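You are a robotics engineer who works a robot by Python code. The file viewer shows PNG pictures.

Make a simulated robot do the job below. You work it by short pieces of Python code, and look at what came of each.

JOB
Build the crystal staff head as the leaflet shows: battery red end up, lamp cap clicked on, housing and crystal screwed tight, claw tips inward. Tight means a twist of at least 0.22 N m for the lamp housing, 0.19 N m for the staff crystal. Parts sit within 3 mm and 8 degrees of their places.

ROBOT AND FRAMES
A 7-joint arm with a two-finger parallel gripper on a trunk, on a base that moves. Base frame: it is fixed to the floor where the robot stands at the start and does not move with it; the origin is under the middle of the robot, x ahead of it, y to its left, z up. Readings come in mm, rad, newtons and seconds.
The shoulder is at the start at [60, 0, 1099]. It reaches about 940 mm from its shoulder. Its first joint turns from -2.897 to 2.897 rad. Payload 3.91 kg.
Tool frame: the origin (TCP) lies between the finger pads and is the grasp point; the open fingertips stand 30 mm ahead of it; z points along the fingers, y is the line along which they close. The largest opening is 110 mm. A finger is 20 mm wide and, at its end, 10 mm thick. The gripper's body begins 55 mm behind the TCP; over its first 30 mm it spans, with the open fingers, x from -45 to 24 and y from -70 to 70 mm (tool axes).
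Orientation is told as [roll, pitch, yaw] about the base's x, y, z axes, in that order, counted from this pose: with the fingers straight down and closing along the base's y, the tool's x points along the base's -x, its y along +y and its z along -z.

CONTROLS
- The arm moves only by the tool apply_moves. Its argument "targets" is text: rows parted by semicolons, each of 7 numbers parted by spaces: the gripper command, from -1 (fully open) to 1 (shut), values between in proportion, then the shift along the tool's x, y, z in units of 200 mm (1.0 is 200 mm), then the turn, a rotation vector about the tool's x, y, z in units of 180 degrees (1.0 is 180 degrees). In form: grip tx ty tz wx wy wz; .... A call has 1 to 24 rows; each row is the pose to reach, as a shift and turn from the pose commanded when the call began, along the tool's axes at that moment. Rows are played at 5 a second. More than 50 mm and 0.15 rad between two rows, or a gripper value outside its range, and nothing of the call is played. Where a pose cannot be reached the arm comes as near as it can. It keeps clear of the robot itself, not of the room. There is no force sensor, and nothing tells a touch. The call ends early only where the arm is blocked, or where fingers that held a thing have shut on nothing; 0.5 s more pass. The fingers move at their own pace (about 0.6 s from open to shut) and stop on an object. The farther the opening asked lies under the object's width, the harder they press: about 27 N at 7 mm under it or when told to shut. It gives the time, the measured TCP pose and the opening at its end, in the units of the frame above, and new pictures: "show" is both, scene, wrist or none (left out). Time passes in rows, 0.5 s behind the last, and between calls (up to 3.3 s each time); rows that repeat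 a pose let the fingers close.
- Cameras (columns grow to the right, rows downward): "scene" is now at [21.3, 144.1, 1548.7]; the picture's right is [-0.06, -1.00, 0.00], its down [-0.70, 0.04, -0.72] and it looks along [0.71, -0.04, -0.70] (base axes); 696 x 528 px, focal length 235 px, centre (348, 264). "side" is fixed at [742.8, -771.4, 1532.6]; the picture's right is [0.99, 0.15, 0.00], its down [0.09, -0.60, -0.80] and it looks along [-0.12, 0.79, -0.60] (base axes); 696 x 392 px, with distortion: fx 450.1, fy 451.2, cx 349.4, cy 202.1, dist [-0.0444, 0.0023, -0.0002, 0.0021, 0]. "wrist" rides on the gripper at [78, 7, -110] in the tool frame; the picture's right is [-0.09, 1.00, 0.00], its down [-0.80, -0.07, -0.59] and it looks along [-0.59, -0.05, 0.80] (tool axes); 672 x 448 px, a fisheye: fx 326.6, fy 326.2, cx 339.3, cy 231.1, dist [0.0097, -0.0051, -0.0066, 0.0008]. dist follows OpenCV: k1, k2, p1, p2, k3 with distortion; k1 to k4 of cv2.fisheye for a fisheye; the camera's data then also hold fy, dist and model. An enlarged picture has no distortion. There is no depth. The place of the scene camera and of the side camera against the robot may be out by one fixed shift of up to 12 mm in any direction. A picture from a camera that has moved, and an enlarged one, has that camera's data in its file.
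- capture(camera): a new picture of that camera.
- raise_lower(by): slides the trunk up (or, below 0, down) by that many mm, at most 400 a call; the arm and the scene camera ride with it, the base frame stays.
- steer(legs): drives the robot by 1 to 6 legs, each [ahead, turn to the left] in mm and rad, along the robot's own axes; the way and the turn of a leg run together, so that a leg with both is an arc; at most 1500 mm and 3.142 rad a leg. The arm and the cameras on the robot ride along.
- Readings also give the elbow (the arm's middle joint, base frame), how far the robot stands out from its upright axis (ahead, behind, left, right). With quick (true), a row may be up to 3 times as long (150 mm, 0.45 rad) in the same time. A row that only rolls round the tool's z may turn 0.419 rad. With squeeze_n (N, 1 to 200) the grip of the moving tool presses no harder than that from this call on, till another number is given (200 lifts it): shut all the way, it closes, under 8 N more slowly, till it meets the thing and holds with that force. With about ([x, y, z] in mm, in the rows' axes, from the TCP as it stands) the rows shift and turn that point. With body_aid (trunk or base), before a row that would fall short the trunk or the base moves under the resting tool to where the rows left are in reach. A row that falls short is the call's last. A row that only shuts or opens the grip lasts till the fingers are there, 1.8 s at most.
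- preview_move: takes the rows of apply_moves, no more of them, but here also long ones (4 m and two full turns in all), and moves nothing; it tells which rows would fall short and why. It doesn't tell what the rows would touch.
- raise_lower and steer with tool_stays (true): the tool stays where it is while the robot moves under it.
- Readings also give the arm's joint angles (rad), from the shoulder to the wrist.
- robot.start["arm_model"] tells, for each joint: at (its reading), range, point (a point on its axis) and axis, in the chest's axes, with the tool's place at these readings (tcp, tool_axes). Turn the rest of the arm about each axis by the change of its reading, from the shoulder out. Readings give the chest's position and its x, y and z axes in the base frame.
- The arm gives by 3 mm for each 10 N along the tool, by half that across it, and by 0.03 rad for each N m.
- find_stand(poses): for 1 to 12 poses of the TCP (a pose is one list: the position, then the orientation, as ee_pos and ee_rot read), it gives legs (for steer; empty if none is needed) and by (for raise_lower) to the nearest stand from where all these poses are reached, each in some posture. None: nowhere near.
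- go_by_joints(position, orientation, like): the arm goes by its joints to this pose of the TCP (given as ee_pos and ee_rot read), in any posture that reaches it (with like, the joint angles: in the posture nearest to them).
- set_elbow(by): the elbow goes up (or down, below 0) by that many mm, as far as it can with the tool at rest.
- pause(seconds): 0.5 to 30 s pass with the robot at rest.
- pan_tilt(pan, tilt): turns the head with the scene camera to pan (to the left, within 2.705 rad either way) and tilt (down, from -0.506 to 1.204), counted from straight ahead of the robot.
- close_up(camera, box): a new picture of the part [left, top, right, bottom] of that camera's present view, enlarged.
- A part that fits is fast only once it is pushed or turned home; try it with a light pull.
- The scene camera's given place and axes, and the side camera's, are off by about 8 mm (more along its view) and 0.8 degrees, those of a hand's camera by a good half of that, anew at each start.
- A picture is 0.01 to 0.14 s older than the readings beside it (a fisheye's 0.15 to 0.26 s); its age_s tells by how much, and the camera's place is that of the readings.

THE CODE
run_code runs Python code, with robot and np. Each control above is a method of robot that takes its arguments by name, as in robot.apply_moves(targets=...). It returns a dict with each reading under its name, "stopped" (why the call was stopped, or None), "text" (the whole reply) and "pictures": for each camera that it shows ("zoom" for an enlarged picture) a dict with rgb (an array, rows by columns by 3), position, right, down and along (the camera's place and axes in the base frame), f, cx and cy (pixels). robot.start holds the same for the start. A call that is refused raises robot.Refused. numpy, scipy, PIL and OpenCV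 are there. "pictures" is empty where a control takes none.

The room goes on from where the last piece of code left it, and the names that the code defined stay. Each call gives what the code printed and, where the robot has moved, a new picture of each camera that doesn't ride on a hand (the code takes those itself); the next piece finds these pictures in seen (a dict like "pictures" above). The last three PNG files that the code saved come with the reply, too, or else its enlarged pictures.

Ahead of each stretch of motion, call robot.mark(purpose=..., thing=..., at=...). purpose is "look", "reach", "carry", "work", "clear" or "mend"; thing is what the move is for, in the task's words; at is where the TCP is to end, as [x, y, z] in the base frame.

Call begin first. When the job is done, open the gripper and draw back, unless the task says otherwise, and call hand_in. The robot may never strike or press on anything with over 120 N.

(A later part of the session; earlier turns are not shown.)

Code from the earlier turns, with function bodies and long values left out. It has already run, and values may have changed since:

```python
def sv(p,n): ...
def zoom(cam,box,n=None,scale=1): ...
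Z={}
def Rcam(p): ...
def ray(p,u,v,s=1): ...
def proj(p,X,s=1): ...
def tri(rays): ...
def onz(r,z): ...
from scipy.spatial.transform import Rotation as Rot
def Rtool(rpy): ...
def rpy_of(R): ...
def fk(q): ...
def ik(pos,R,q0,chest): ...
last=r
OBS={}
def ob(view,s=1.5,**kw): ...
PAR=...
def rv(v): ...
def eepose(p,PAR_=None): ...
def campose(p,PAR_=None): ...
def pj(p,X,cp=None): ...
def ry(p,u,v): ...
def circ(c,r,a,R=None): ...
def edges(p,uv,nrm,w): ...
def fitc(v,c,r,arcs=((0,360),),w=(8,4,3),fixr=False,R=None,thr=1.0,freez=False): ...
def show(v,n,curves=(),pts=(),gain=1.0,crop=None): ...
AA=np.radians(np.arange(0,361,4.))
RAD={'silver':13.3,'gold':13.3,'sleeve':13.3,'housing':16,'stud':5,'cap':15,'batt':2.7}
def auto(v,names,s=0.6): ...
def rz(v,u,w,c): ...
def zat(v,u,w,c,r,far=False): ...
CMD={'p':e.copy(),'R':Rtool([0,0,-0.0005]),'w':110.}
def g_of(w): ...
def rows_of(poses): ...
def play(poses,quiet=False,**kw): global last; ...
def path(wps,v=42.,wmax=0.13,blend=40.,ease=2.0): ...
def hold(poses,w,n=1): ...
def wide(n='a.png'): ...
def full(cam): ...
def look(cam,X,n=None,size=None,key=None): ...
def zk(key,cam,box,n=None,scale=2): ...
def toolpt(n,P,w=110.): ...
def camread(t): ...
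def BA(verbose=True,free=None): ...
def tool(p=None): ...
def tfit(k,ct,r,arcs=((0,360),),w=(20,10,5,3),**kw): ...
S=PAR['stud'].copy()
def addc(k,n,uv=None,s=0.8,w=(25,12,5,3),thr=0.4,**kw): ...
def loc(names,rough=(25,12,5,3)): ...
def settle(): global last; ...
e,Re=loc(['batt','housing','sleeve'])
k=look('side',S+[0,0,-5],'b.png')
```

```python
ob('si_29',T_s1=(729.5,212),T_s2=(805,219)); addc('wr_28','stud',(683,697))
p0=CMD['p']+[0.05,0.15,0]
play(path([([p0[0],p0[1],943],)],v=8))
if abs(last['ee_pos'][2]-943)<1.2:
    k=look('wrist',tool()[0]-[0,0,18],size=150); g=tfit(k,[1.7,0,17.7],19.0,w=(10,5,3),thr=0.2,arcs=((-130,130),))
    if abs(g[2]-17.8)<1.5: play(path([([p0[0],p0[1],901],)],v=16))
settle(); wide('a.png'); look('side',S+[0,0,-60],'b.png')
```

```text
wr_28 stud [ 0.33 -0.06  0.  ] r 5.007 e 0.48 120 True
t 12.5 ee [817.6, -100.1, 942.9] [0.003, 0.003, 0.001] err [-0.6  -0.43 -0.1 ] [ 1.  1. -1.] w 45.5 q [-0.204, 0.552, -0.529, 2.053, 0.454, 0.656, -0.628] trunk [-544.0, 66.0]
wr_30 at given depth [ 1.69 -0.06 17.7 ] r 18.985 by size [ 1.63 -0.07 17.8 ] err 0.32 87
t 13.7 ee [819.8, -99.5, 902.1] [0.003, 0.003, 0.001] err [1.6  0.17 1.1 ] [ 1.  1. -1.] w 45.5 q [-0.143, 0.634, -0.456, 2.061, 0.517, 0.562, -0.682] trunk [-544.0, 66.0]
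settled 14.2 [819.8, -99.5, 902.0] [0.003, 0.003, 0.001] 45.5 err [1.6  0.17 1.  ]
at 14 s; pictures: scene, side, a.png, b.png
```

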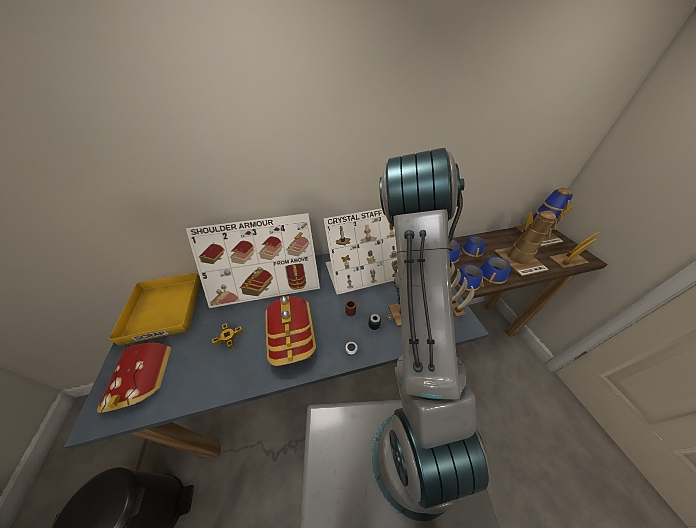

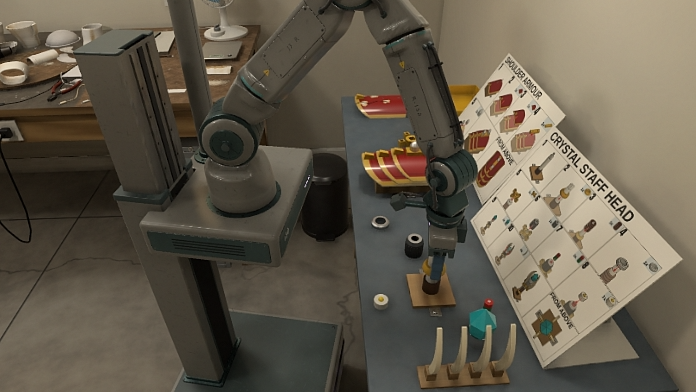

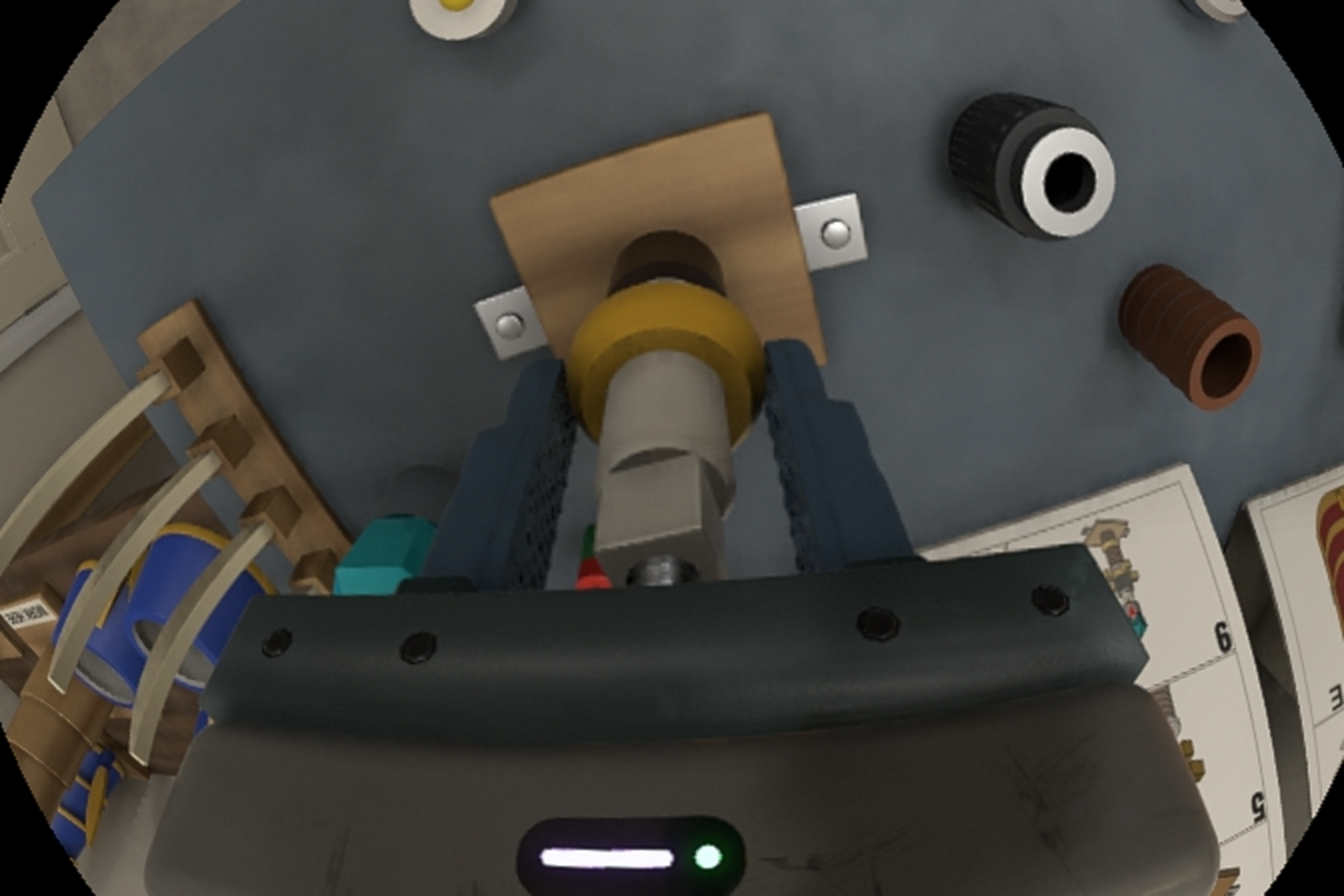

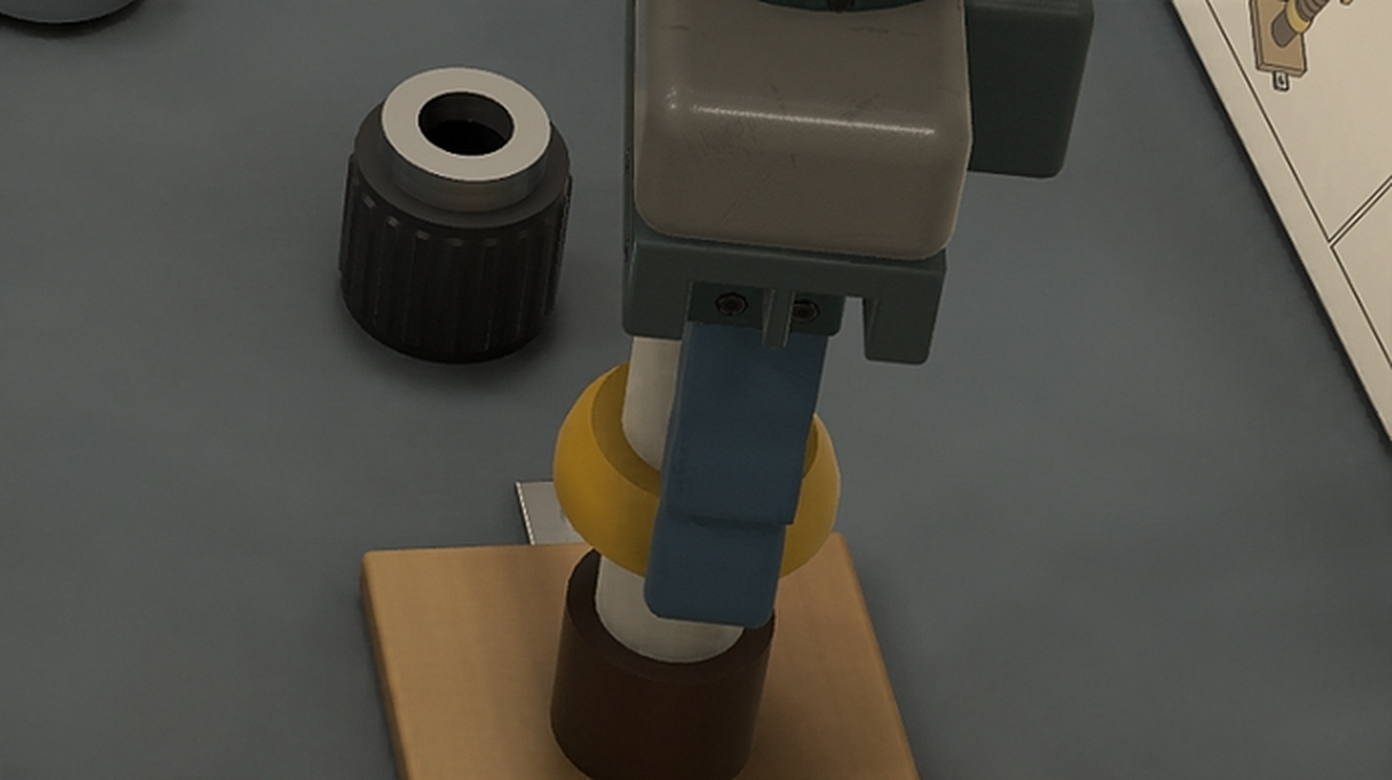

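```python
e,Re=loc(['housing','sleeve'])
robot.mark(purpose="clear",thing="gold ring",at=[p0[0],p0[1],901])
play(hold([],60))
V=PAR['sleeve'].copy(); OFF=np.array([0.8,0,0])
robot.mark(purpose="reach",thing="brown grip sleeve",at=[V[0],V[1],852])
play(path([([p0[0],p0[1],1010],),([V[0]+OFF[0],V[1],975],),([V[0]+OFF[0],V[1],895],)],blend=[25,60])); settle()
e,Re=loc(['housing','sleeve','silver'])
print(look('side',S+[0,0,-95],'b.png')); wide('a.png');
```

```text
wr_32 housing [2.08 1.22 0.  ] r 16.129 e 0.18 120 True
wr_33 sleeve [2.46 1.71 0.  ] r 13.594 e 0.19 120 True
  res wr_28 stud [ 0.62 -6.32]
cost 59.9 372 6
  res wr_28 stud [ 0.62 -6.32]
cost 59.9 372 6
('ee', 14.2) [-1.89 -0.56 -1.02  0.23 -0.11 -0.11] +- [0.14 0.19 0.33 1.   1.04 0.73]
ee [ 817.91 -100.06  900.98] minus cmd [-0.28 -0.4  -0.02] rot err [ 1.23  0.89 -1.12]
t 14.8 ee [818.6, -99.7, 900.5] [0.003, 0.003, 0.001] err [ 0.4  -0.03 -0.5 ] [ 1.  1. -1.] w 60.4 q [-0.143, 0.635, -0.456, 2.058, 0.517, 0.564, -0.681] trunk [-544.0, 66.0]
t 17.4 ee [836.0, 96.6, 895.9] [0.003, 0.005, 0.001] err [ 1.24 -0.05  0.9 ] [ 1.  3. -1.] w 60.4 q [-0.564, 0.665, -0.436, 2.005, 0.504, 0.579, -0.223] trunk [-544.0, 66.0]
settled 17.9 [835.9, 96.6, 896.3] [0.003, 0.005, 0.001] 60.4 err [ 1.14 -0.05  1.3 ]
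wr_34 housing [0.5  0.62 0.  ] r 16.004 e 0.23 120 True
wr_35 sleeve [0.22 0.46 0.  ] r 13.486 e 0.23 120 True
wr_36 silver [0. 0. 0.] r 13.560 e 0.00 0 True
  res wr_28 stud [ 0.62 -6.32]
  res wr_34 housing [-4.95  0.15]
cost 77.2 390 6
  res wr_28 stud [ 0.62 -6.32]
  res wr_34 housing [-4.95  0.15]
cost 77.2 390 6
('ee', 17.9) [-0.33 -0.44  0.06 -1.05 -2.31 -3.42] +- [0.1  0.07 0.13 1.19 1.07 0.44]
ee [835.57  96.16 896.36] minus cmd [ 0.8  -0.49  1.36] rot err [-0.05  0.69 -4.42]
si_37
at 18 s; pictures: scene, side, b.png, a.png
```

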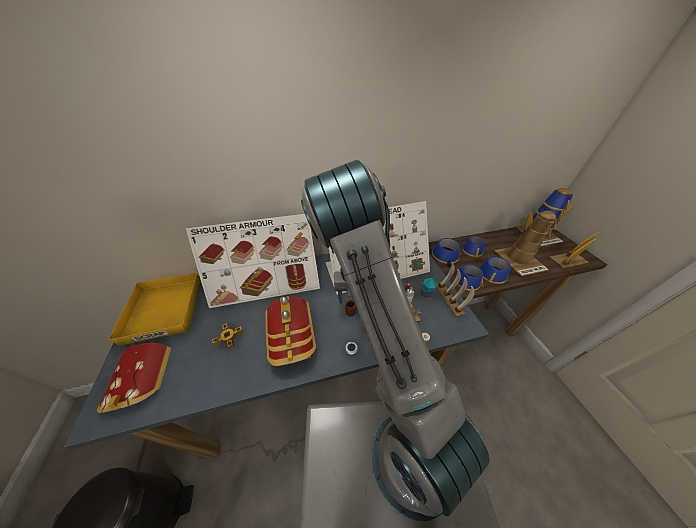

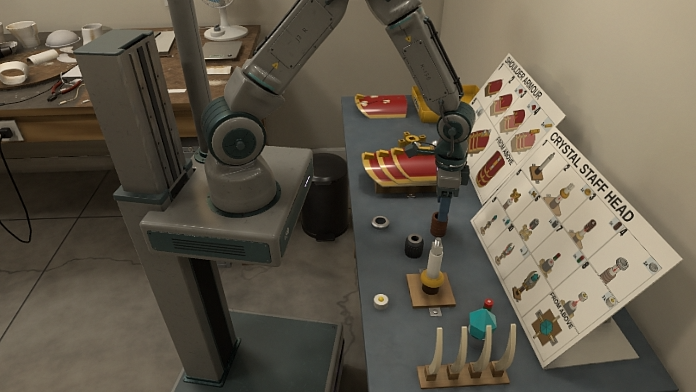

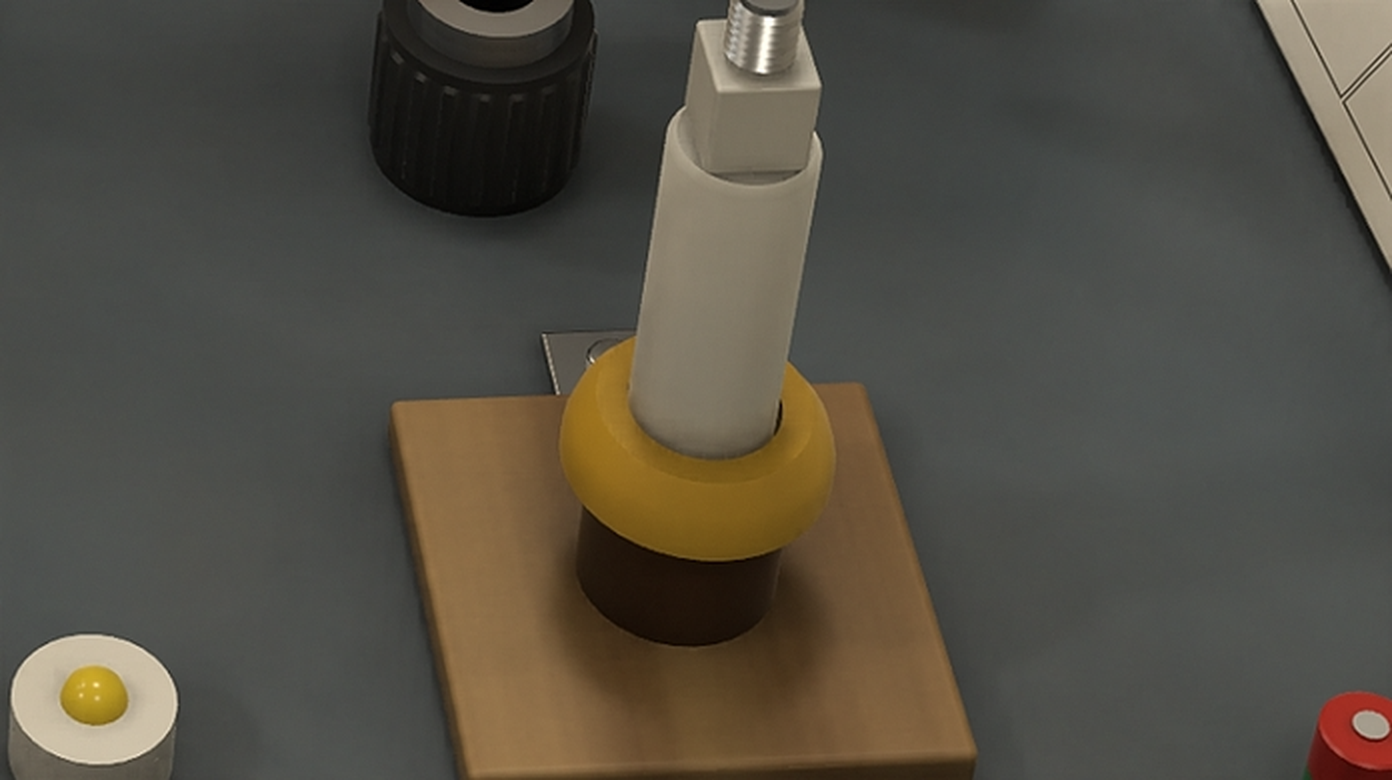

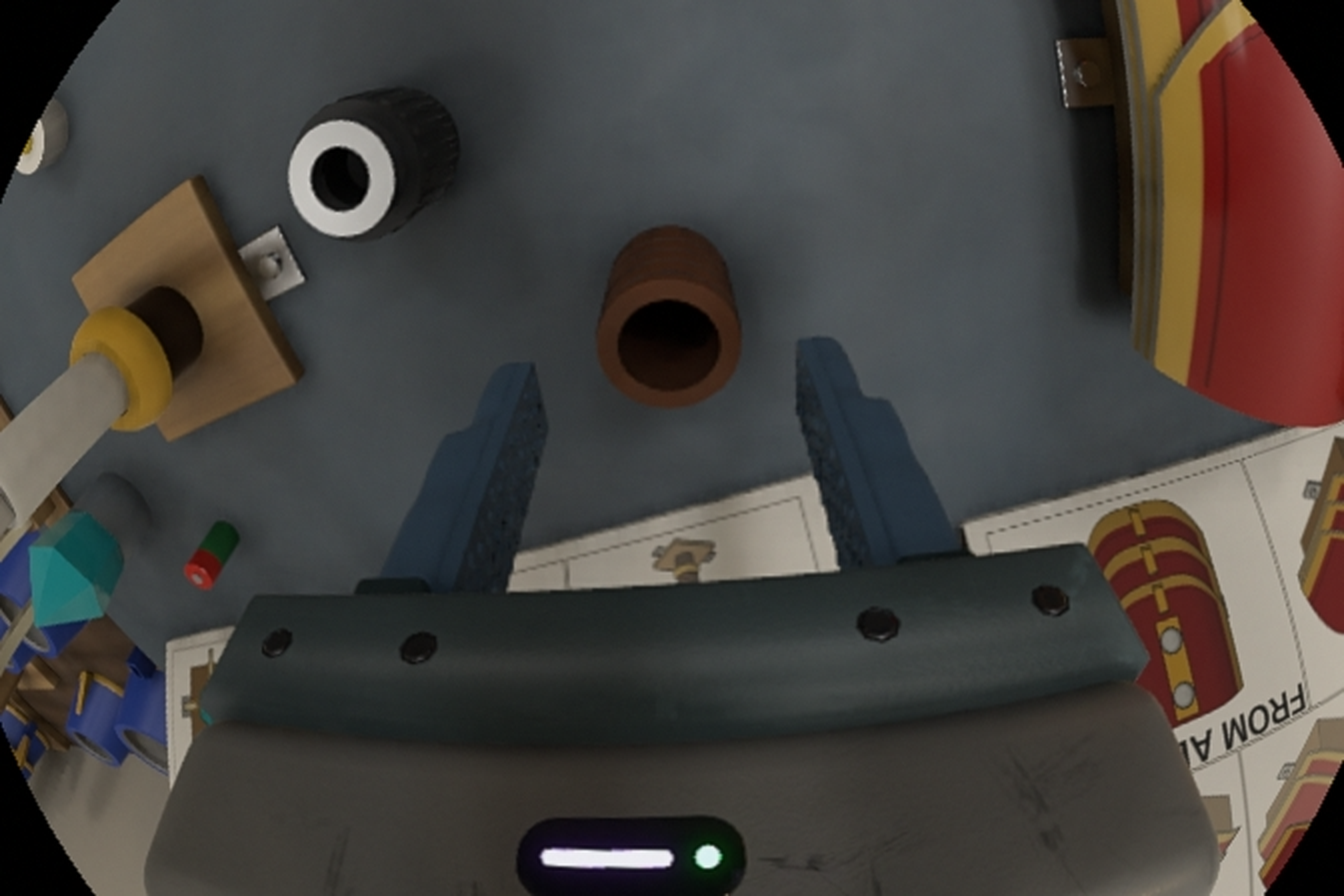

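```python
del OBS[('wr_36','silver')]
def addc(k,n,uv=None,s=0.8,w=(25,12,5,3),thr=0.4,**kw):
    c0=PAR[n] if uv is None else onz(ry(k,*uv),PAR[n][2])
    c,r,e,m=fitc(k,c0,RAD[n],w=w if uv is None else (8,4,3),thr=thr,**kw); ok=e<0.8 and abs(r/RAD[n]-1)<0.04 and m>60
    print(k,n,c-PAR[n],'r %.3f e %.2f'%(r,e),m,ok)
    if ok: OBS[(k,n)]=(pj(k,c),s)
addc(look('wrist',PAR['batt']),'batt')
for key in [('si_6','T_s1'),('si_6','T_s2'),('si_13','T_s1'),('si_13','T_s2')]: OBS[key]=(OBS[key][0],4)
BA(['side','wrist','stud','sleeve','silver','housing',('ee',10.0),('ee',11.1),('ee',17.9)])
e,Re=tool(); print(e-CMD['p'],rpy_of(Re)*1000,PAR['sleeve']-e)
print(fitc('si_37',[*PAR['stud'][:2],852.5],19.06,arcs=((150,380),),w=(8,4,3),thr=.2))
for t in [11.1,14.2,17.9]:
    p=[p for p in Z.values() if p['t']==t][0]; print(t,eepose(p)[0],rpy_of(eepose(p)[1])*1000)
```

```text
wr_38 batt [-0.53 -0.21  0.  ] r 3.055 e 0.15 120 True
cost 43.6 390 153
side [-5.19  7.92  4.45 -7.52  8.01  4.9 ] +- [0.97 0.96 1.11 1.   1.07 1.05]
wrist [-0.5   1.8   4.03 -2.58  2.45  5.42] +- [0.21 0.2  0.54 1.22 1.09 0.93]
silver [690.46 103.46 813.02] +- [0.38 0.37 0.66]
stud [815.6  -99.78 950.23] +- [0.3  0.26 0.55]
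sleeve [834.35  96.92 849.11] +- [0.4  0.34 0.62]
housing [776.43  15.99 843.23] +- [0.34 0.28 0.59]
('ee', 10.0) [ 0.53  0.91 -0.2  -1.61 -0.52 -0.27] +- [0.27 0.26 0.27 0.65 0.69 0.54]
('ee', 11.1) [-0.29  0.58 -0.    0.19 -1.41 -0.34] +- [0.27 0.26 0.27 0.64 0.68 0.55]
('ee', 17.9) [-0.24 -0.17  0.73  0.23 -0.58 -0.53] +- [0.33 0.34 0.34 0.84 0.98 0.63]
[ 0.9  -0.22  2.03] [3.23 4.42 0.47] [ -1.31   0.49 -47.91]
(array([816.17, -99.53, 852.5 ]), np.float64(19.096902614863406), 0.36595251236675164, 77)
11.1 [817.11 -99.82 967.8 ] [-2.81 -2.41  1.66]
14.2 [818.24 -99.96 900.99] [3.18 2.92 0.54]
17.9 [835.66  96.43 897.03] [3.23 4.42 0.47]
at 18 s; pictures: 101_zoom.png
```

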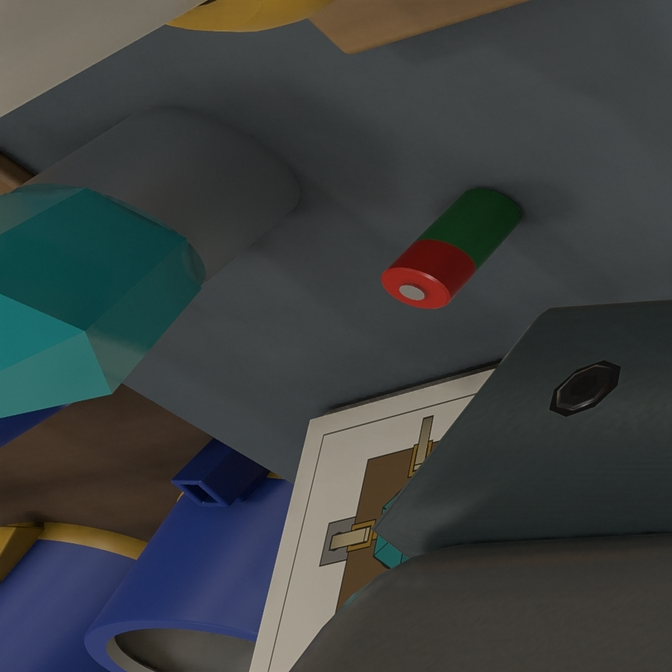

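```python
play(hold(path([([CMD['p'][0]-1.0,CMD['p'][1]+0.4,851],Rtool([0,0,0.002]),54)],v=22),0))
k=look('wrist',PAR['sleeve'],size=150); st=tfit(k,[0,0,3],13.56,thr=.3)
assert 33<last['gripper_width']<41
S=PAR['stud'].copy(); tg=np.array([S[0]+st[0]+0.6,S[1],0])
robot.mark(purpose="carry",thing="brown grip sleeve",at=[tg[0],tg[1],905])
play(path([([CMD['p'][0],CMD['p'][1]-10,1030],),(tg+[0,0,1045],),(tg+[0,0,994],)],blend=[80,25])); settle()
e,Re=loc(['housing','batt','cap'])
k=look('wrist',e-[0,0,15],'a.png',size=170); st=tfit(k,st,13.56,thr=.3,w=(10,5,3)); tfit(k,st,19.06,thr=.3,w=(10,5,3))
c=e+Re@st; cb=e+Re@(st+[0,0,50]); print('bottom-stud',cb-S)
k=look('side',cb); show(k,'b.png',[circ(c,19.06,AA),circ(cb,19.06,AA),circ([*S[:2],917.7],13,AA),circ([*S[:2],880],13,AA)])
```

```text
t 19.9 ee [833.6, 97.3, 852.3] [0.002, -0.002, 0.0] err [-0.16  0.25  1.3 ] [ 2. -2. -2.] w 36.2 q [-0.508, 0.754, -0.36, 2.005, 0.557, 0.476, -0.267] trunk [-544.0, 66.0]
wr_39 at given depth [-0.51 -0.06  3.  ] r 13.706 by size [0.32 0.04 1.83] err 0.24 120
t 22.6 ee [816.7, -100.5, 994.7] [0.0, -0.001, 0.0] err [ 0.18 -0.72  0.7 ] [ 0. -1. -2.] w 36.2 q [-0.291, 0.459, -0.634, 2.03, 0.386, 0.77, -0.576] trunk [-544.0, 66.0]
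settled 23.1 [816.8, -100.6, 994.9] [0.0, -0.001, 0.0] 36.2 err [ 0.28 -0.82  0.9 ]
wr_40 housing [ 0.14 -0.23  0.  ] r 16.056 e 0.14 120 True
wr_41 batt [ 1.31 -1.07  0.  ] r 3.410 e 0.98 52 False
wr_42 cap [-0.18 -0.33  0.  ] r 14.536 e 0.21 89 True
cost 45.7 406 6
cost 45.7 406 6
('ee', 23.1) [ 0.16  0.45 -0.34 -0.17  0.48  1.31] +- [0.19 0.2  0.18 1.01 1.04 0.48]
ee [ 816.96 -100.15  994.56] minus cmd [ 0.44 -0.37  0.56] rot err [-0.17 -0.52 -0.69]
wr_43 at given depth [0.32 0.   1.83] r 13.554 by size [ 0.29 -0.    1.88] err 0.28 120
wr_43 at given depth [ 0.3  -0.02  1.88] r 19.011 by size [ 0.1  -0.04  2.16] err 0.51 120
bottom-stud [ 1.1  -0.38 -7.55]
at 23 s; pictures: scene, side, a.png, b.png
```

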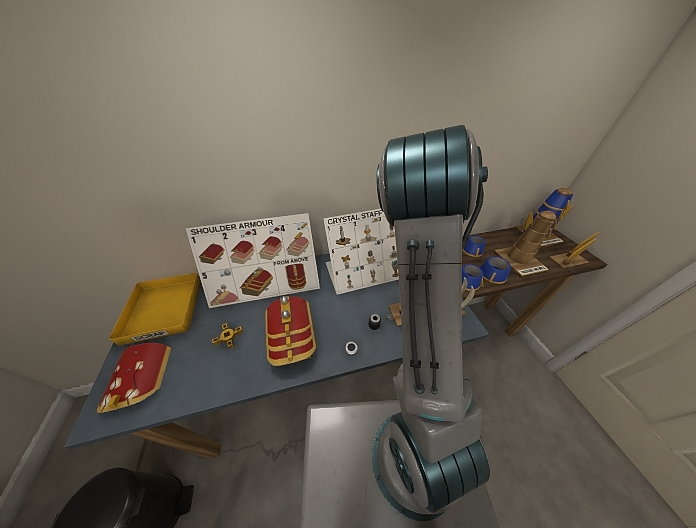

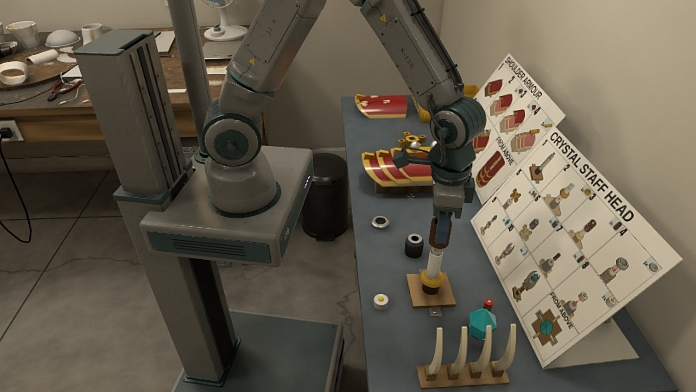

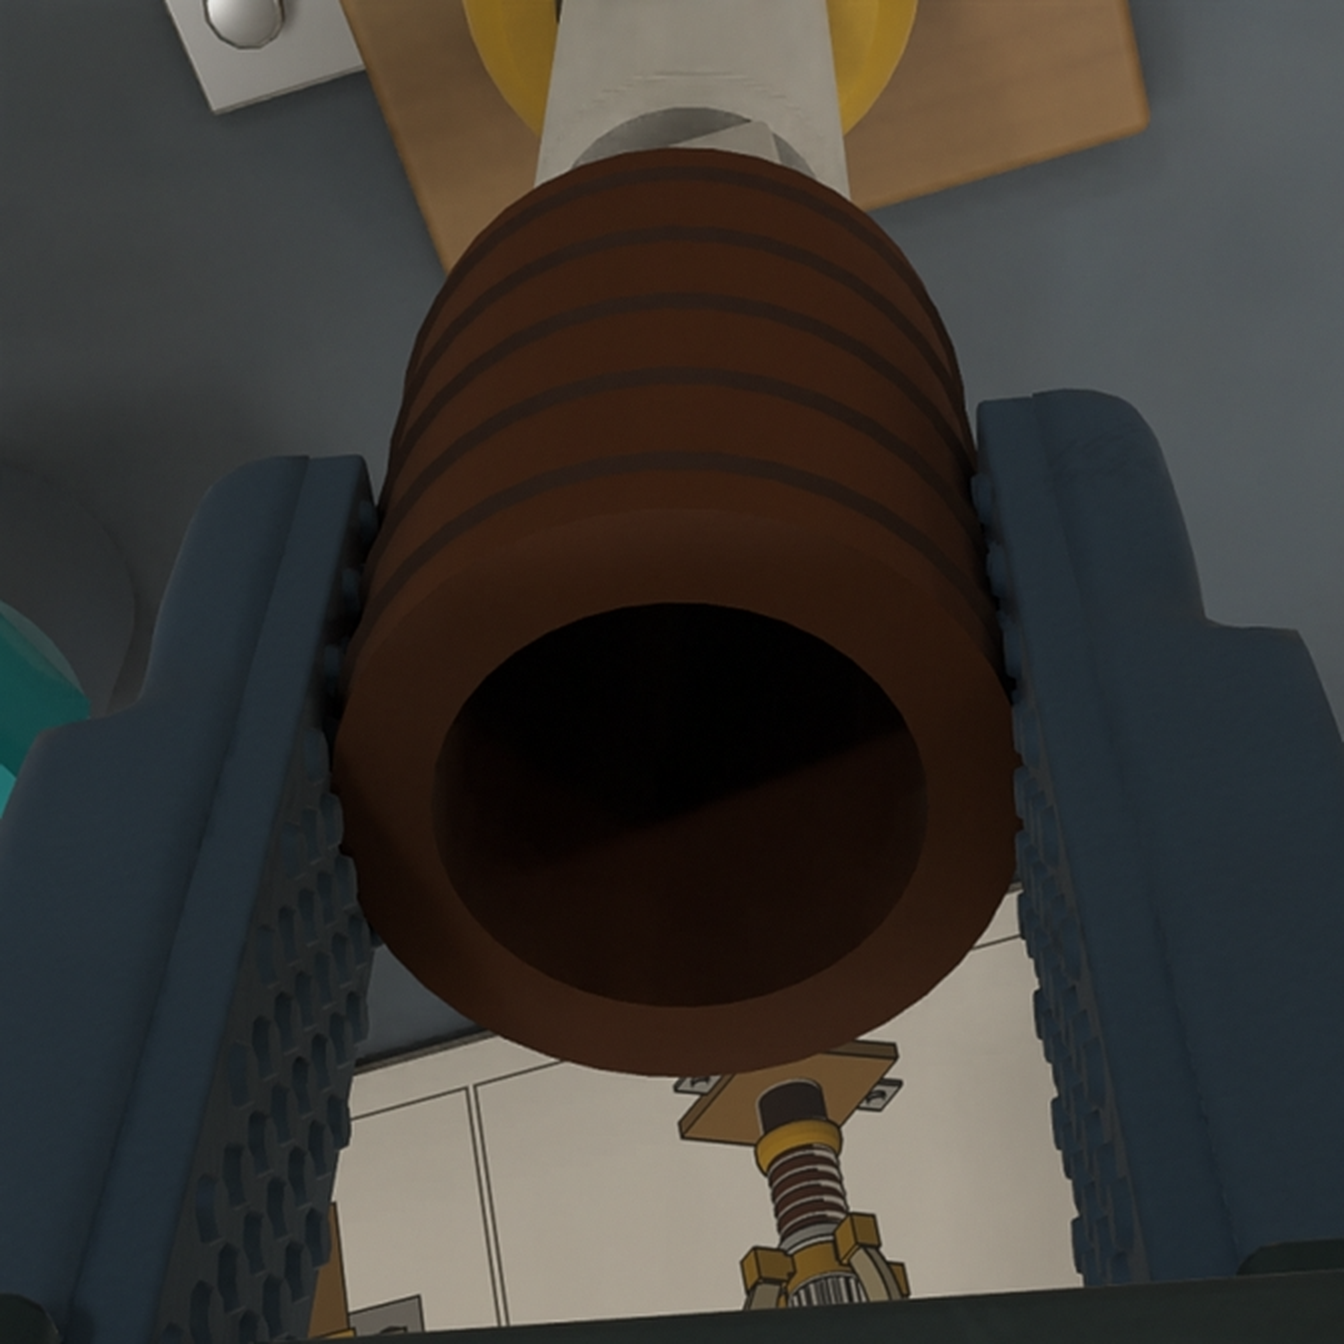

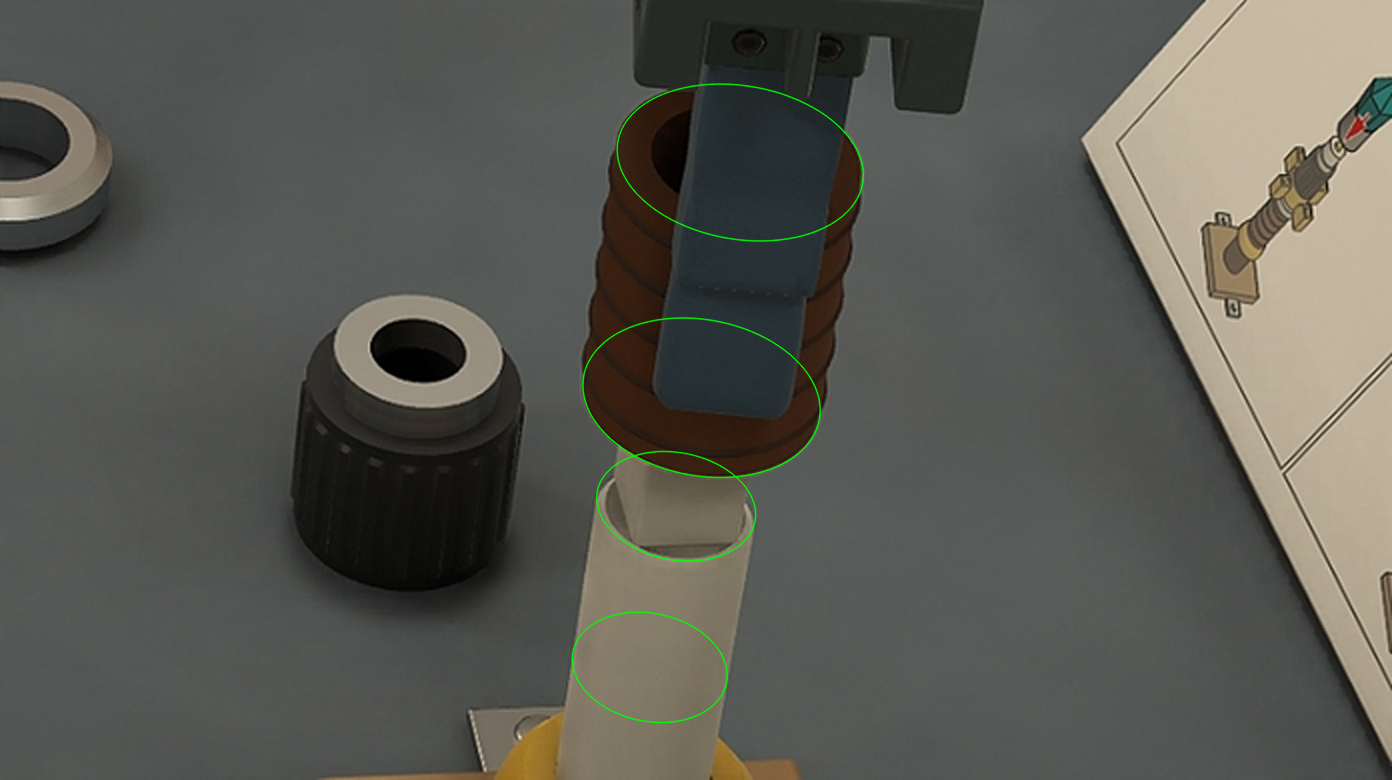

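```python
p0=CMD['p']+[-1.25,0.35,0]
play(path([([p0[0],p0[1],989],),([p0[0],p0[1],963],)],v=9,blend=2))
k=look('wrist',tool()[0],size=150); g=tfit(k,st,13.56,w=(10,5,3),thr=0.2)
if abs(last['ee_pos'][2]-963)<2 and abs(g[2]-st[2])<0.8:
    play(path([([p0[0],p0[1],903.8],)],v=18,ease=2.5))
settle(); wide('a.png'); k=look('side',S+[0,0,-70]); show(k,'b.png',[circ([*S[:2],852.7],19.06,AA),circ([*S[:2],902.7],19.06,AA)])
```

```text
t 24.5 ee [815.4, -98.6, 962.9] [-0.003, -0.002, 0.001] err [ 0.13  0.83 -0.1 ] [-3. -2. -1.] w 36.2 q [-0.251, 0.515, -0.583, 2.054, 0.438, 0.695, -0.616] trunk [-544.0, 66.0]
wr_45 at given depth [0.24 0.03 1.88] r 13.578 by size [0.34 0.04 1.74] err 0.24 120
t 26.0 ee [815.3, -99.8, 906.3] [-0.001, 0.0, 0.001] err [ 0.03 -0.37  2.5 ] [-1. -0. -1.] w 36.2 q [-0.166, 0.625, -0.48, 2.072, 0.529, 0.565, -0.695] trunk [-544.0, 66.0]
settled 26.5 [815.4, -99.8, 906.3] [0.001, 0.003, 0.002] 36.2 err [ 0.13 -0.37  2.5 ]
at 27 s; pictures: scene, side, a.png, b.png
```

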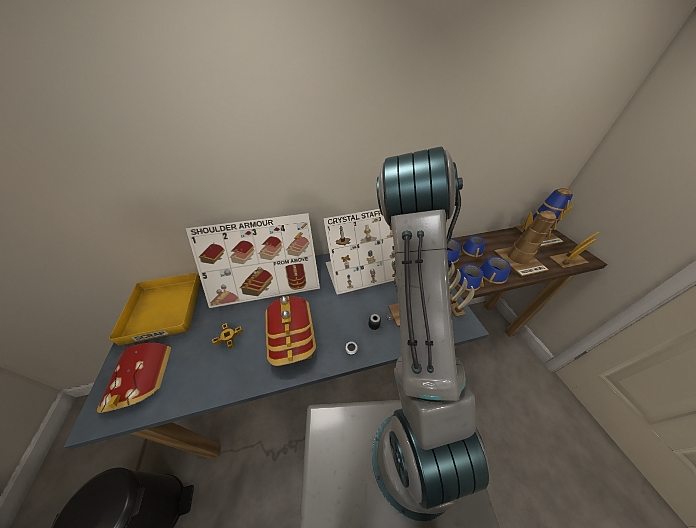

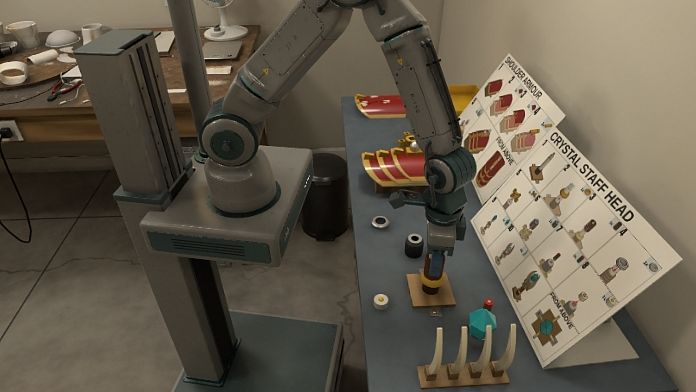

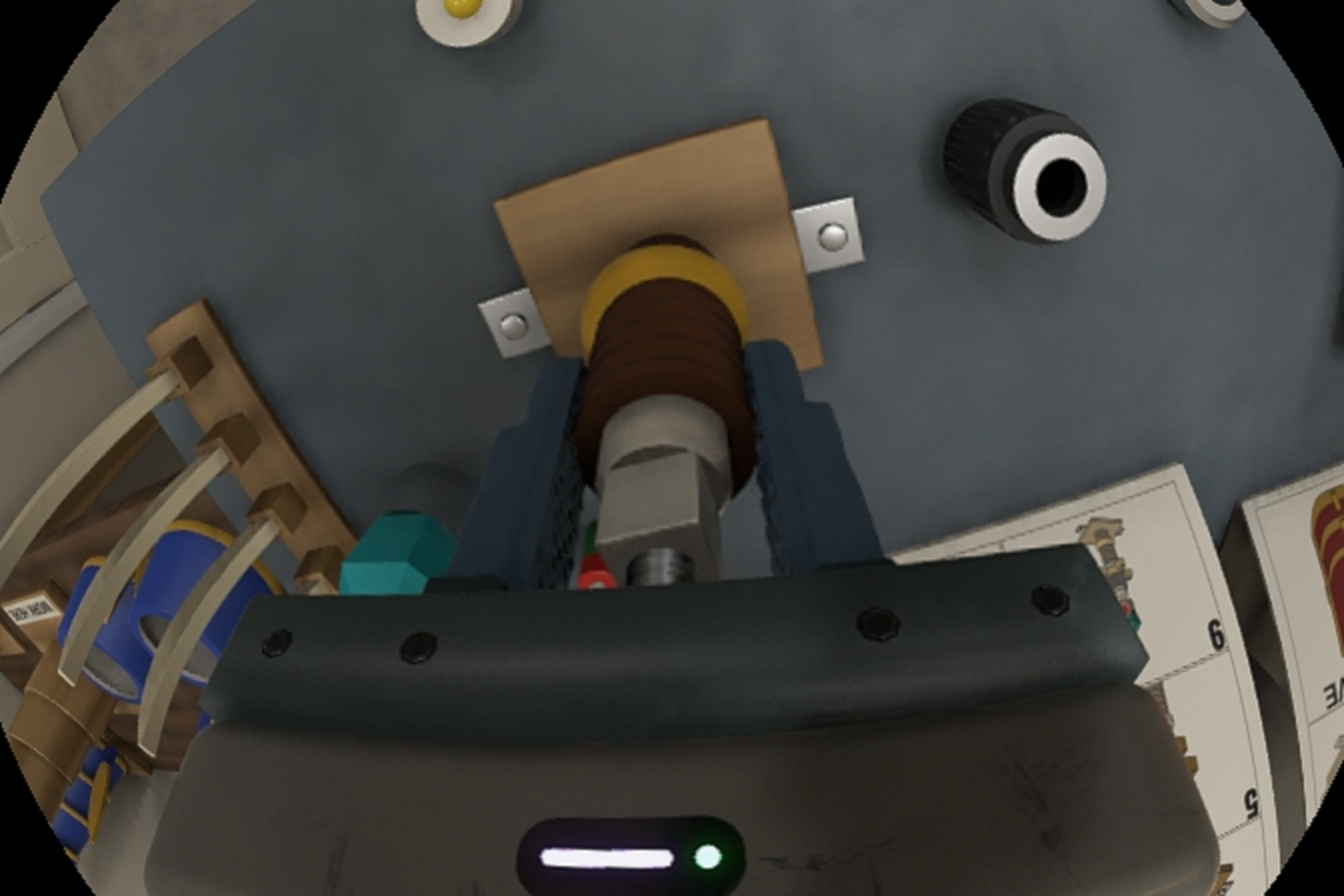

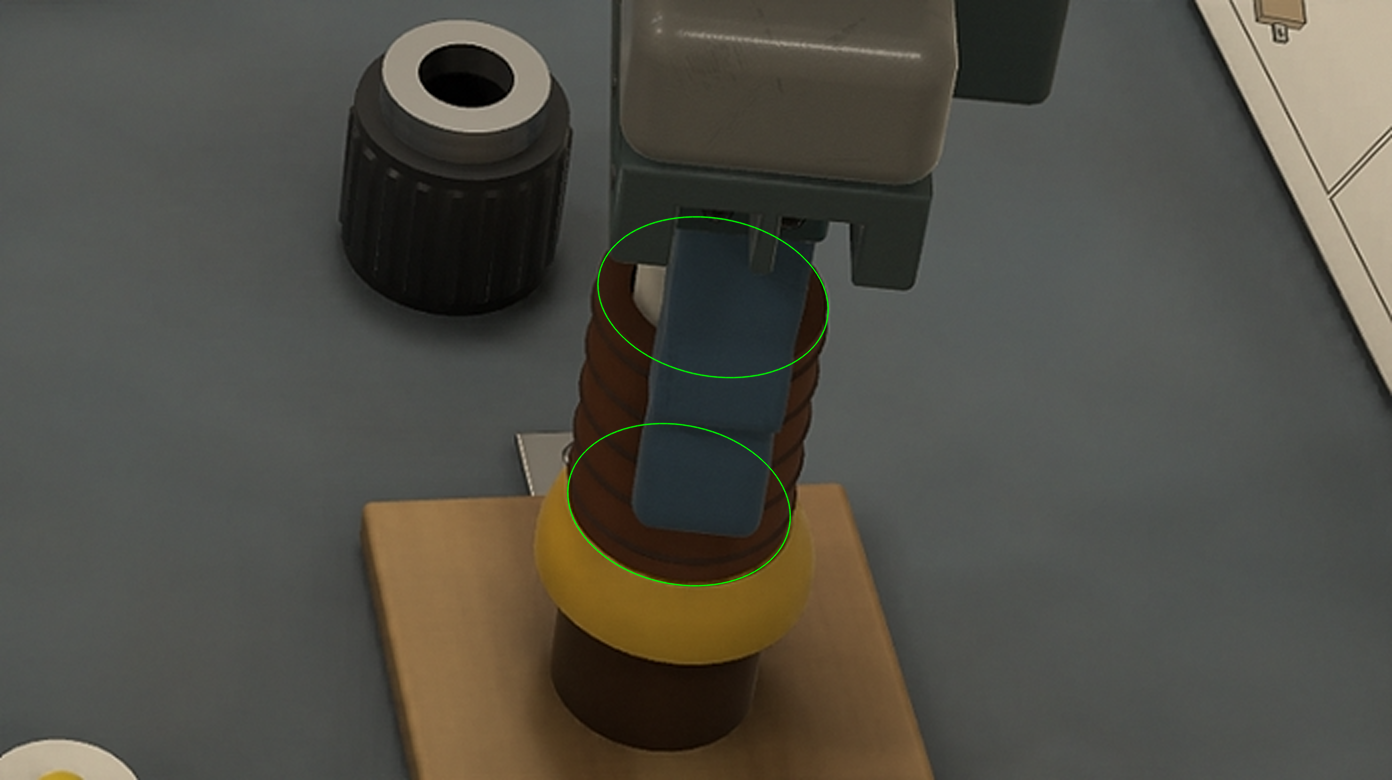

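```python
robot.mark(purpose="clear",thing="brown grip sleeve",at=[p0[0],p0[1],904])
play(hold([],60))
V=PAR['silver'].copy()
robot.mark(purpose="reach",thing="silver ring",at=[V[0],V[1],831])
play(path([([p0[0],p0[1],1010],),([V[0],V[1],950],),([V[0],V[1],862],)],blend=[25,60])); settle()
e,Re=loc(['housing','silver'])
print(PAR['silver']-e)
k=look('side',S+[0,0,-70],'b.png'); print(k,fitc(k,[*S[:2],903],19.06,arcs=((150,380),),w=(8,4,3),thr=.2)); wide('a.png');
```

```text
t 27.2 ee [815.7, -99.0, 902.5] [0.001, 0.003, 0.003] err [ 0.43  0.43 -1.3 ] [0.99 3.   1.  ] w 60.3 q [-0.164, 0.628, -0.476, 2.072, 0.531, 0.564, -0.696] trunk [-544.0, 66.0]
t 30.0 ee [691.5, 103.7, 861.8] [0.001, 0.003, 0.002] err [ 1.04  0.24 -0.2 ] [ 0.99  3.   -0.  ] w 60.3 q [-0.55, 0.548, -0.237, 2.447, 0.66, 0.202, -0.307] trunk [-544.0, 66.0]
settled 30.5 [691.4, 103.8, 861.8] [0.001, 0.003, 0.002] 60.3 err [ 0.94  0.34 -0.2 ]
wr_47 housing [ 0.71 -0.01  0.  ] r 16.350 e 0.87 38 False
wr_48 silver [ 0.57 -0.26  0.  ] r 13.547 e 0.22 120 True
cost 47.8 420 6
cost 47.8 420 6
('ee', 30.5) [-0.62  0.28 -0.04 -0.55 -1.45  0.78] +- [0.27 0.07 0.53 1.09 1.25 1.11]
ee [690.78 104.08 861.76] minus cmd [ 0.32  0.62 -0.24] rot err [0.44 1.55 0.78]
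[ -0.32  -0.62 -48.73]
si_49 (array([815.47, -99.11, 903.  ]), np.float64(19.025323290883644), 0.16957110935574832, 77)
at 31 s; pictures: scene, side, b.png, a.png
```

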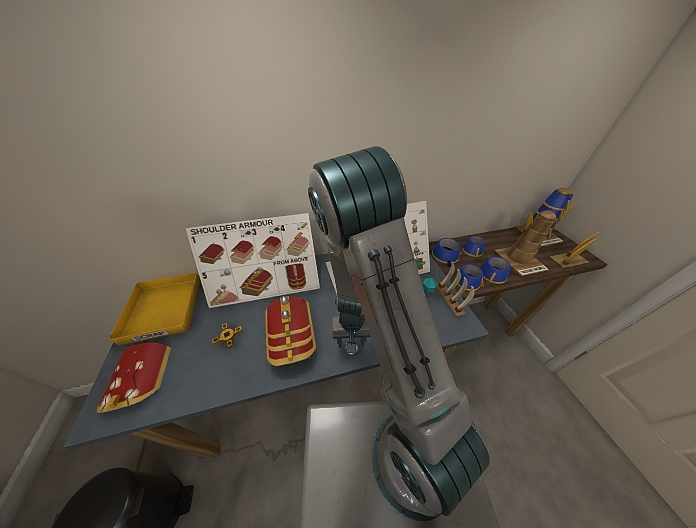

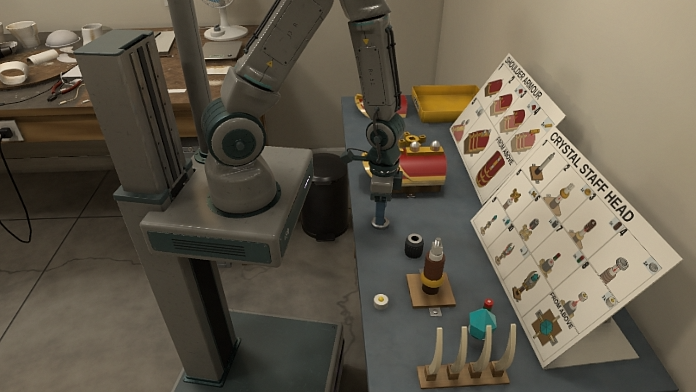

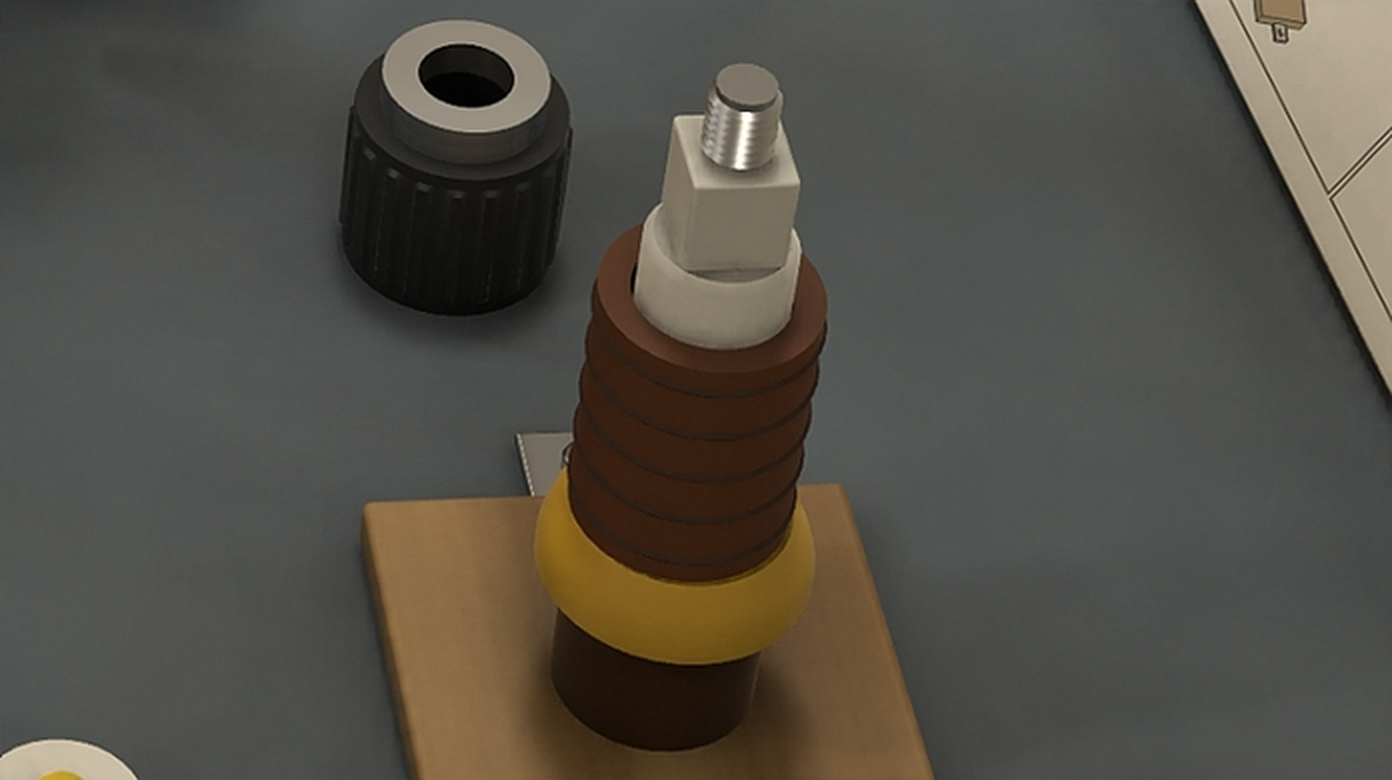

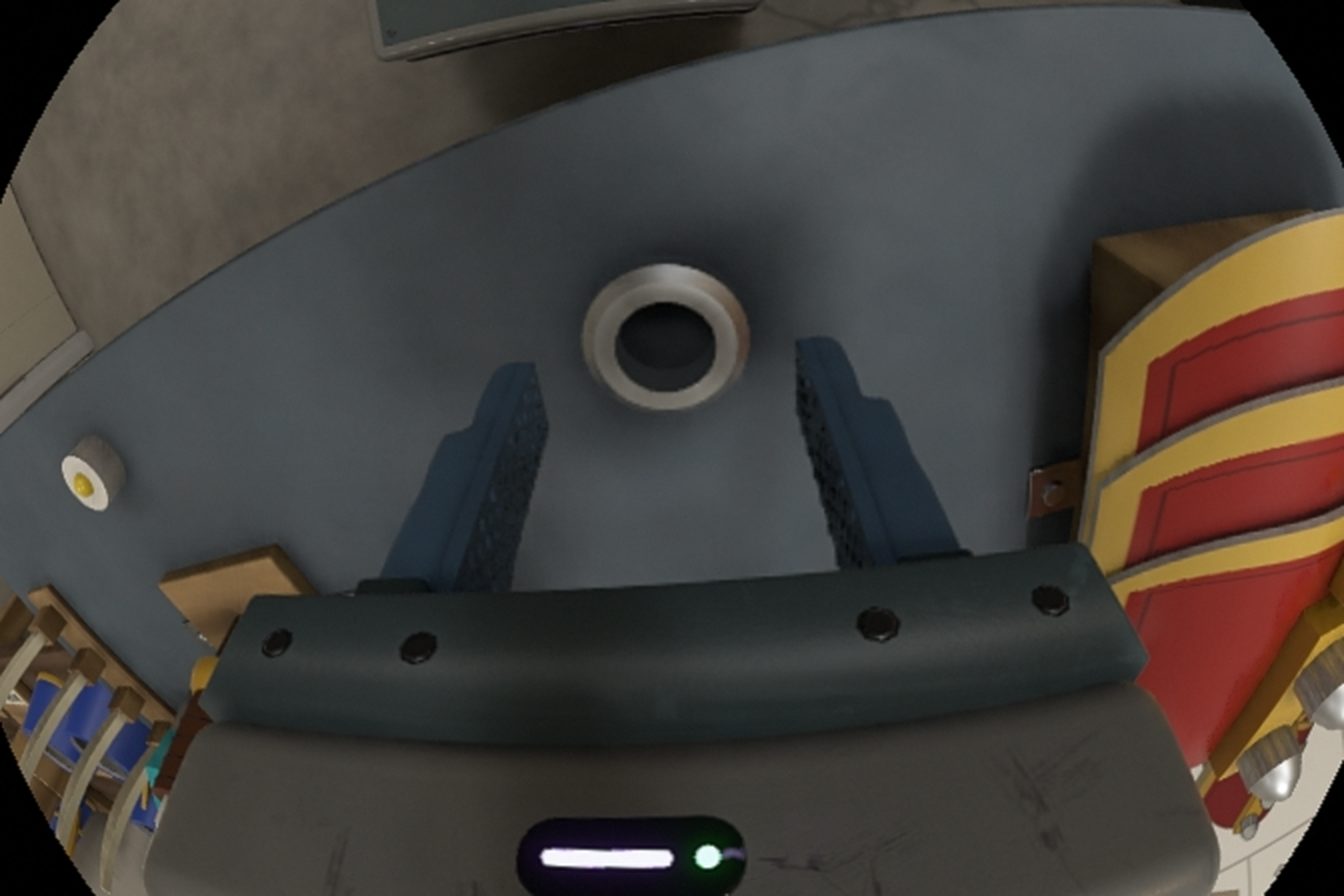

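```python
play(hold(path([([CMD['p'][0]-0.3,CMD['p'][1]-0.6,831.3],None,56)],v=20),0))
k=look('wrist',PAR['silver'],size=150); st=tfit(k,[0,0,18],13.56,thr=.3)
assert 40<last['gripper_width']<47
tg=np.array([S[0]+st[0],S[1],0])
robot.mark(purpose="carry",thing="silver ring",at=[tg[0],tg[1],935])
play(path([([CMD['p'][0]+25,CMD['p'][1]-30,1000],),(tg+[0,0,1020],),(tg+[0,0,972],)],blend=[80,25])); settle()
e,Re=loc(['housing','batt','cap'])
k=look('wrist',e-[0,0,18],'a.png',size=130); st=tfit(k,st,13.56,thr=.3,w=(10,5,3)); tfit(k,st,19.06,thr=.3,w=(10,5,3)); print(k,pj(k,S),fitc(k,S,5.0,w=(5,3),thr=.3))
c=e+Re@st; cb=e+Re@(st+[0,0,14]); print('bottom-stud',cb-S)
k=look('side',cb); show(k,'b.png',[circ(c,19.06,AA),circ(c,13.56,AA),circ(c-[0,0,3.5],22.6,AA)])
```

```text
t 32.6 ee [690.4, 102.3, 831.1] [0.001, 0.001, 0.003] err [ 0.24 -0.56 -0.2 ] [1. 1. 1.] w 43.5 q [-0.424, 0.639, -0.101, 2.433, 0.7, 0.094, -0.356] trunk [-544.0, 66.0]
wr_50 at given depth [ 0.03 -0.07 18.  ] r 13.630 by size [ 0.43 -0.02 17.37] err 0.19 120
t 35.5 ee [814.6, -101.1, 971.8] [0.001, 0.001, 0.003] err [-1.42 -1.32 -0.2 ] [1. 1. 1.] w 43.5 q [-0.271, 0.499, -0.609, 2.049, 0.429, 0.719, -0.614] trunk [-544.0, 66.0]
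settled 36.0 [814.8, -101.1, 971.3] [0.001, 0.001, 0.003] 43.5 err [-1.22 -1.32 -0.7 ]
wr_51 housing [-0.95 -0.75  0.  ] r 16.027 e 0.18 120 True
wr_52 batt [-1.23 -0.49  0.  ] r 3.039 e 0.18 120 True
wr_53 cap [-0.91 -0.64  0.  ] r 14.515 e 0.26 89 True
cost 49.7 438 6
cost 49.7 438 6
('ee', 36.0) [ 0.74  0.63  0.27  0.   -1.19 -0.28] +- [0.13 0.16 0.09 0.95 0.75 0.33]
ee [ 815.54 -100.47  971.57] minus cmd [-0.48 -0.69 -0.43] rot err [ 1.   -0.18  0.72]
wr_54 at given depth [ 0.36 -0.   17.37] r 13.585 by size [ 0.5   0.02 17.14] err 0.24 120
wr_54 at given depth [ 0.5   0.02 17.14] r 18.995 by size [ 0.24 -0.01 17.56] err 0.34 119
wr_54 [699.23 655.09] (array([815.72, -99.97, 950.23]), np.float64(5.004928956283953), 0.45415141558928945, 120)
bottom-stud [-0.55 -0.64 -9.79]
at 36 s; pictures: scene, side, a.png, b.png
```

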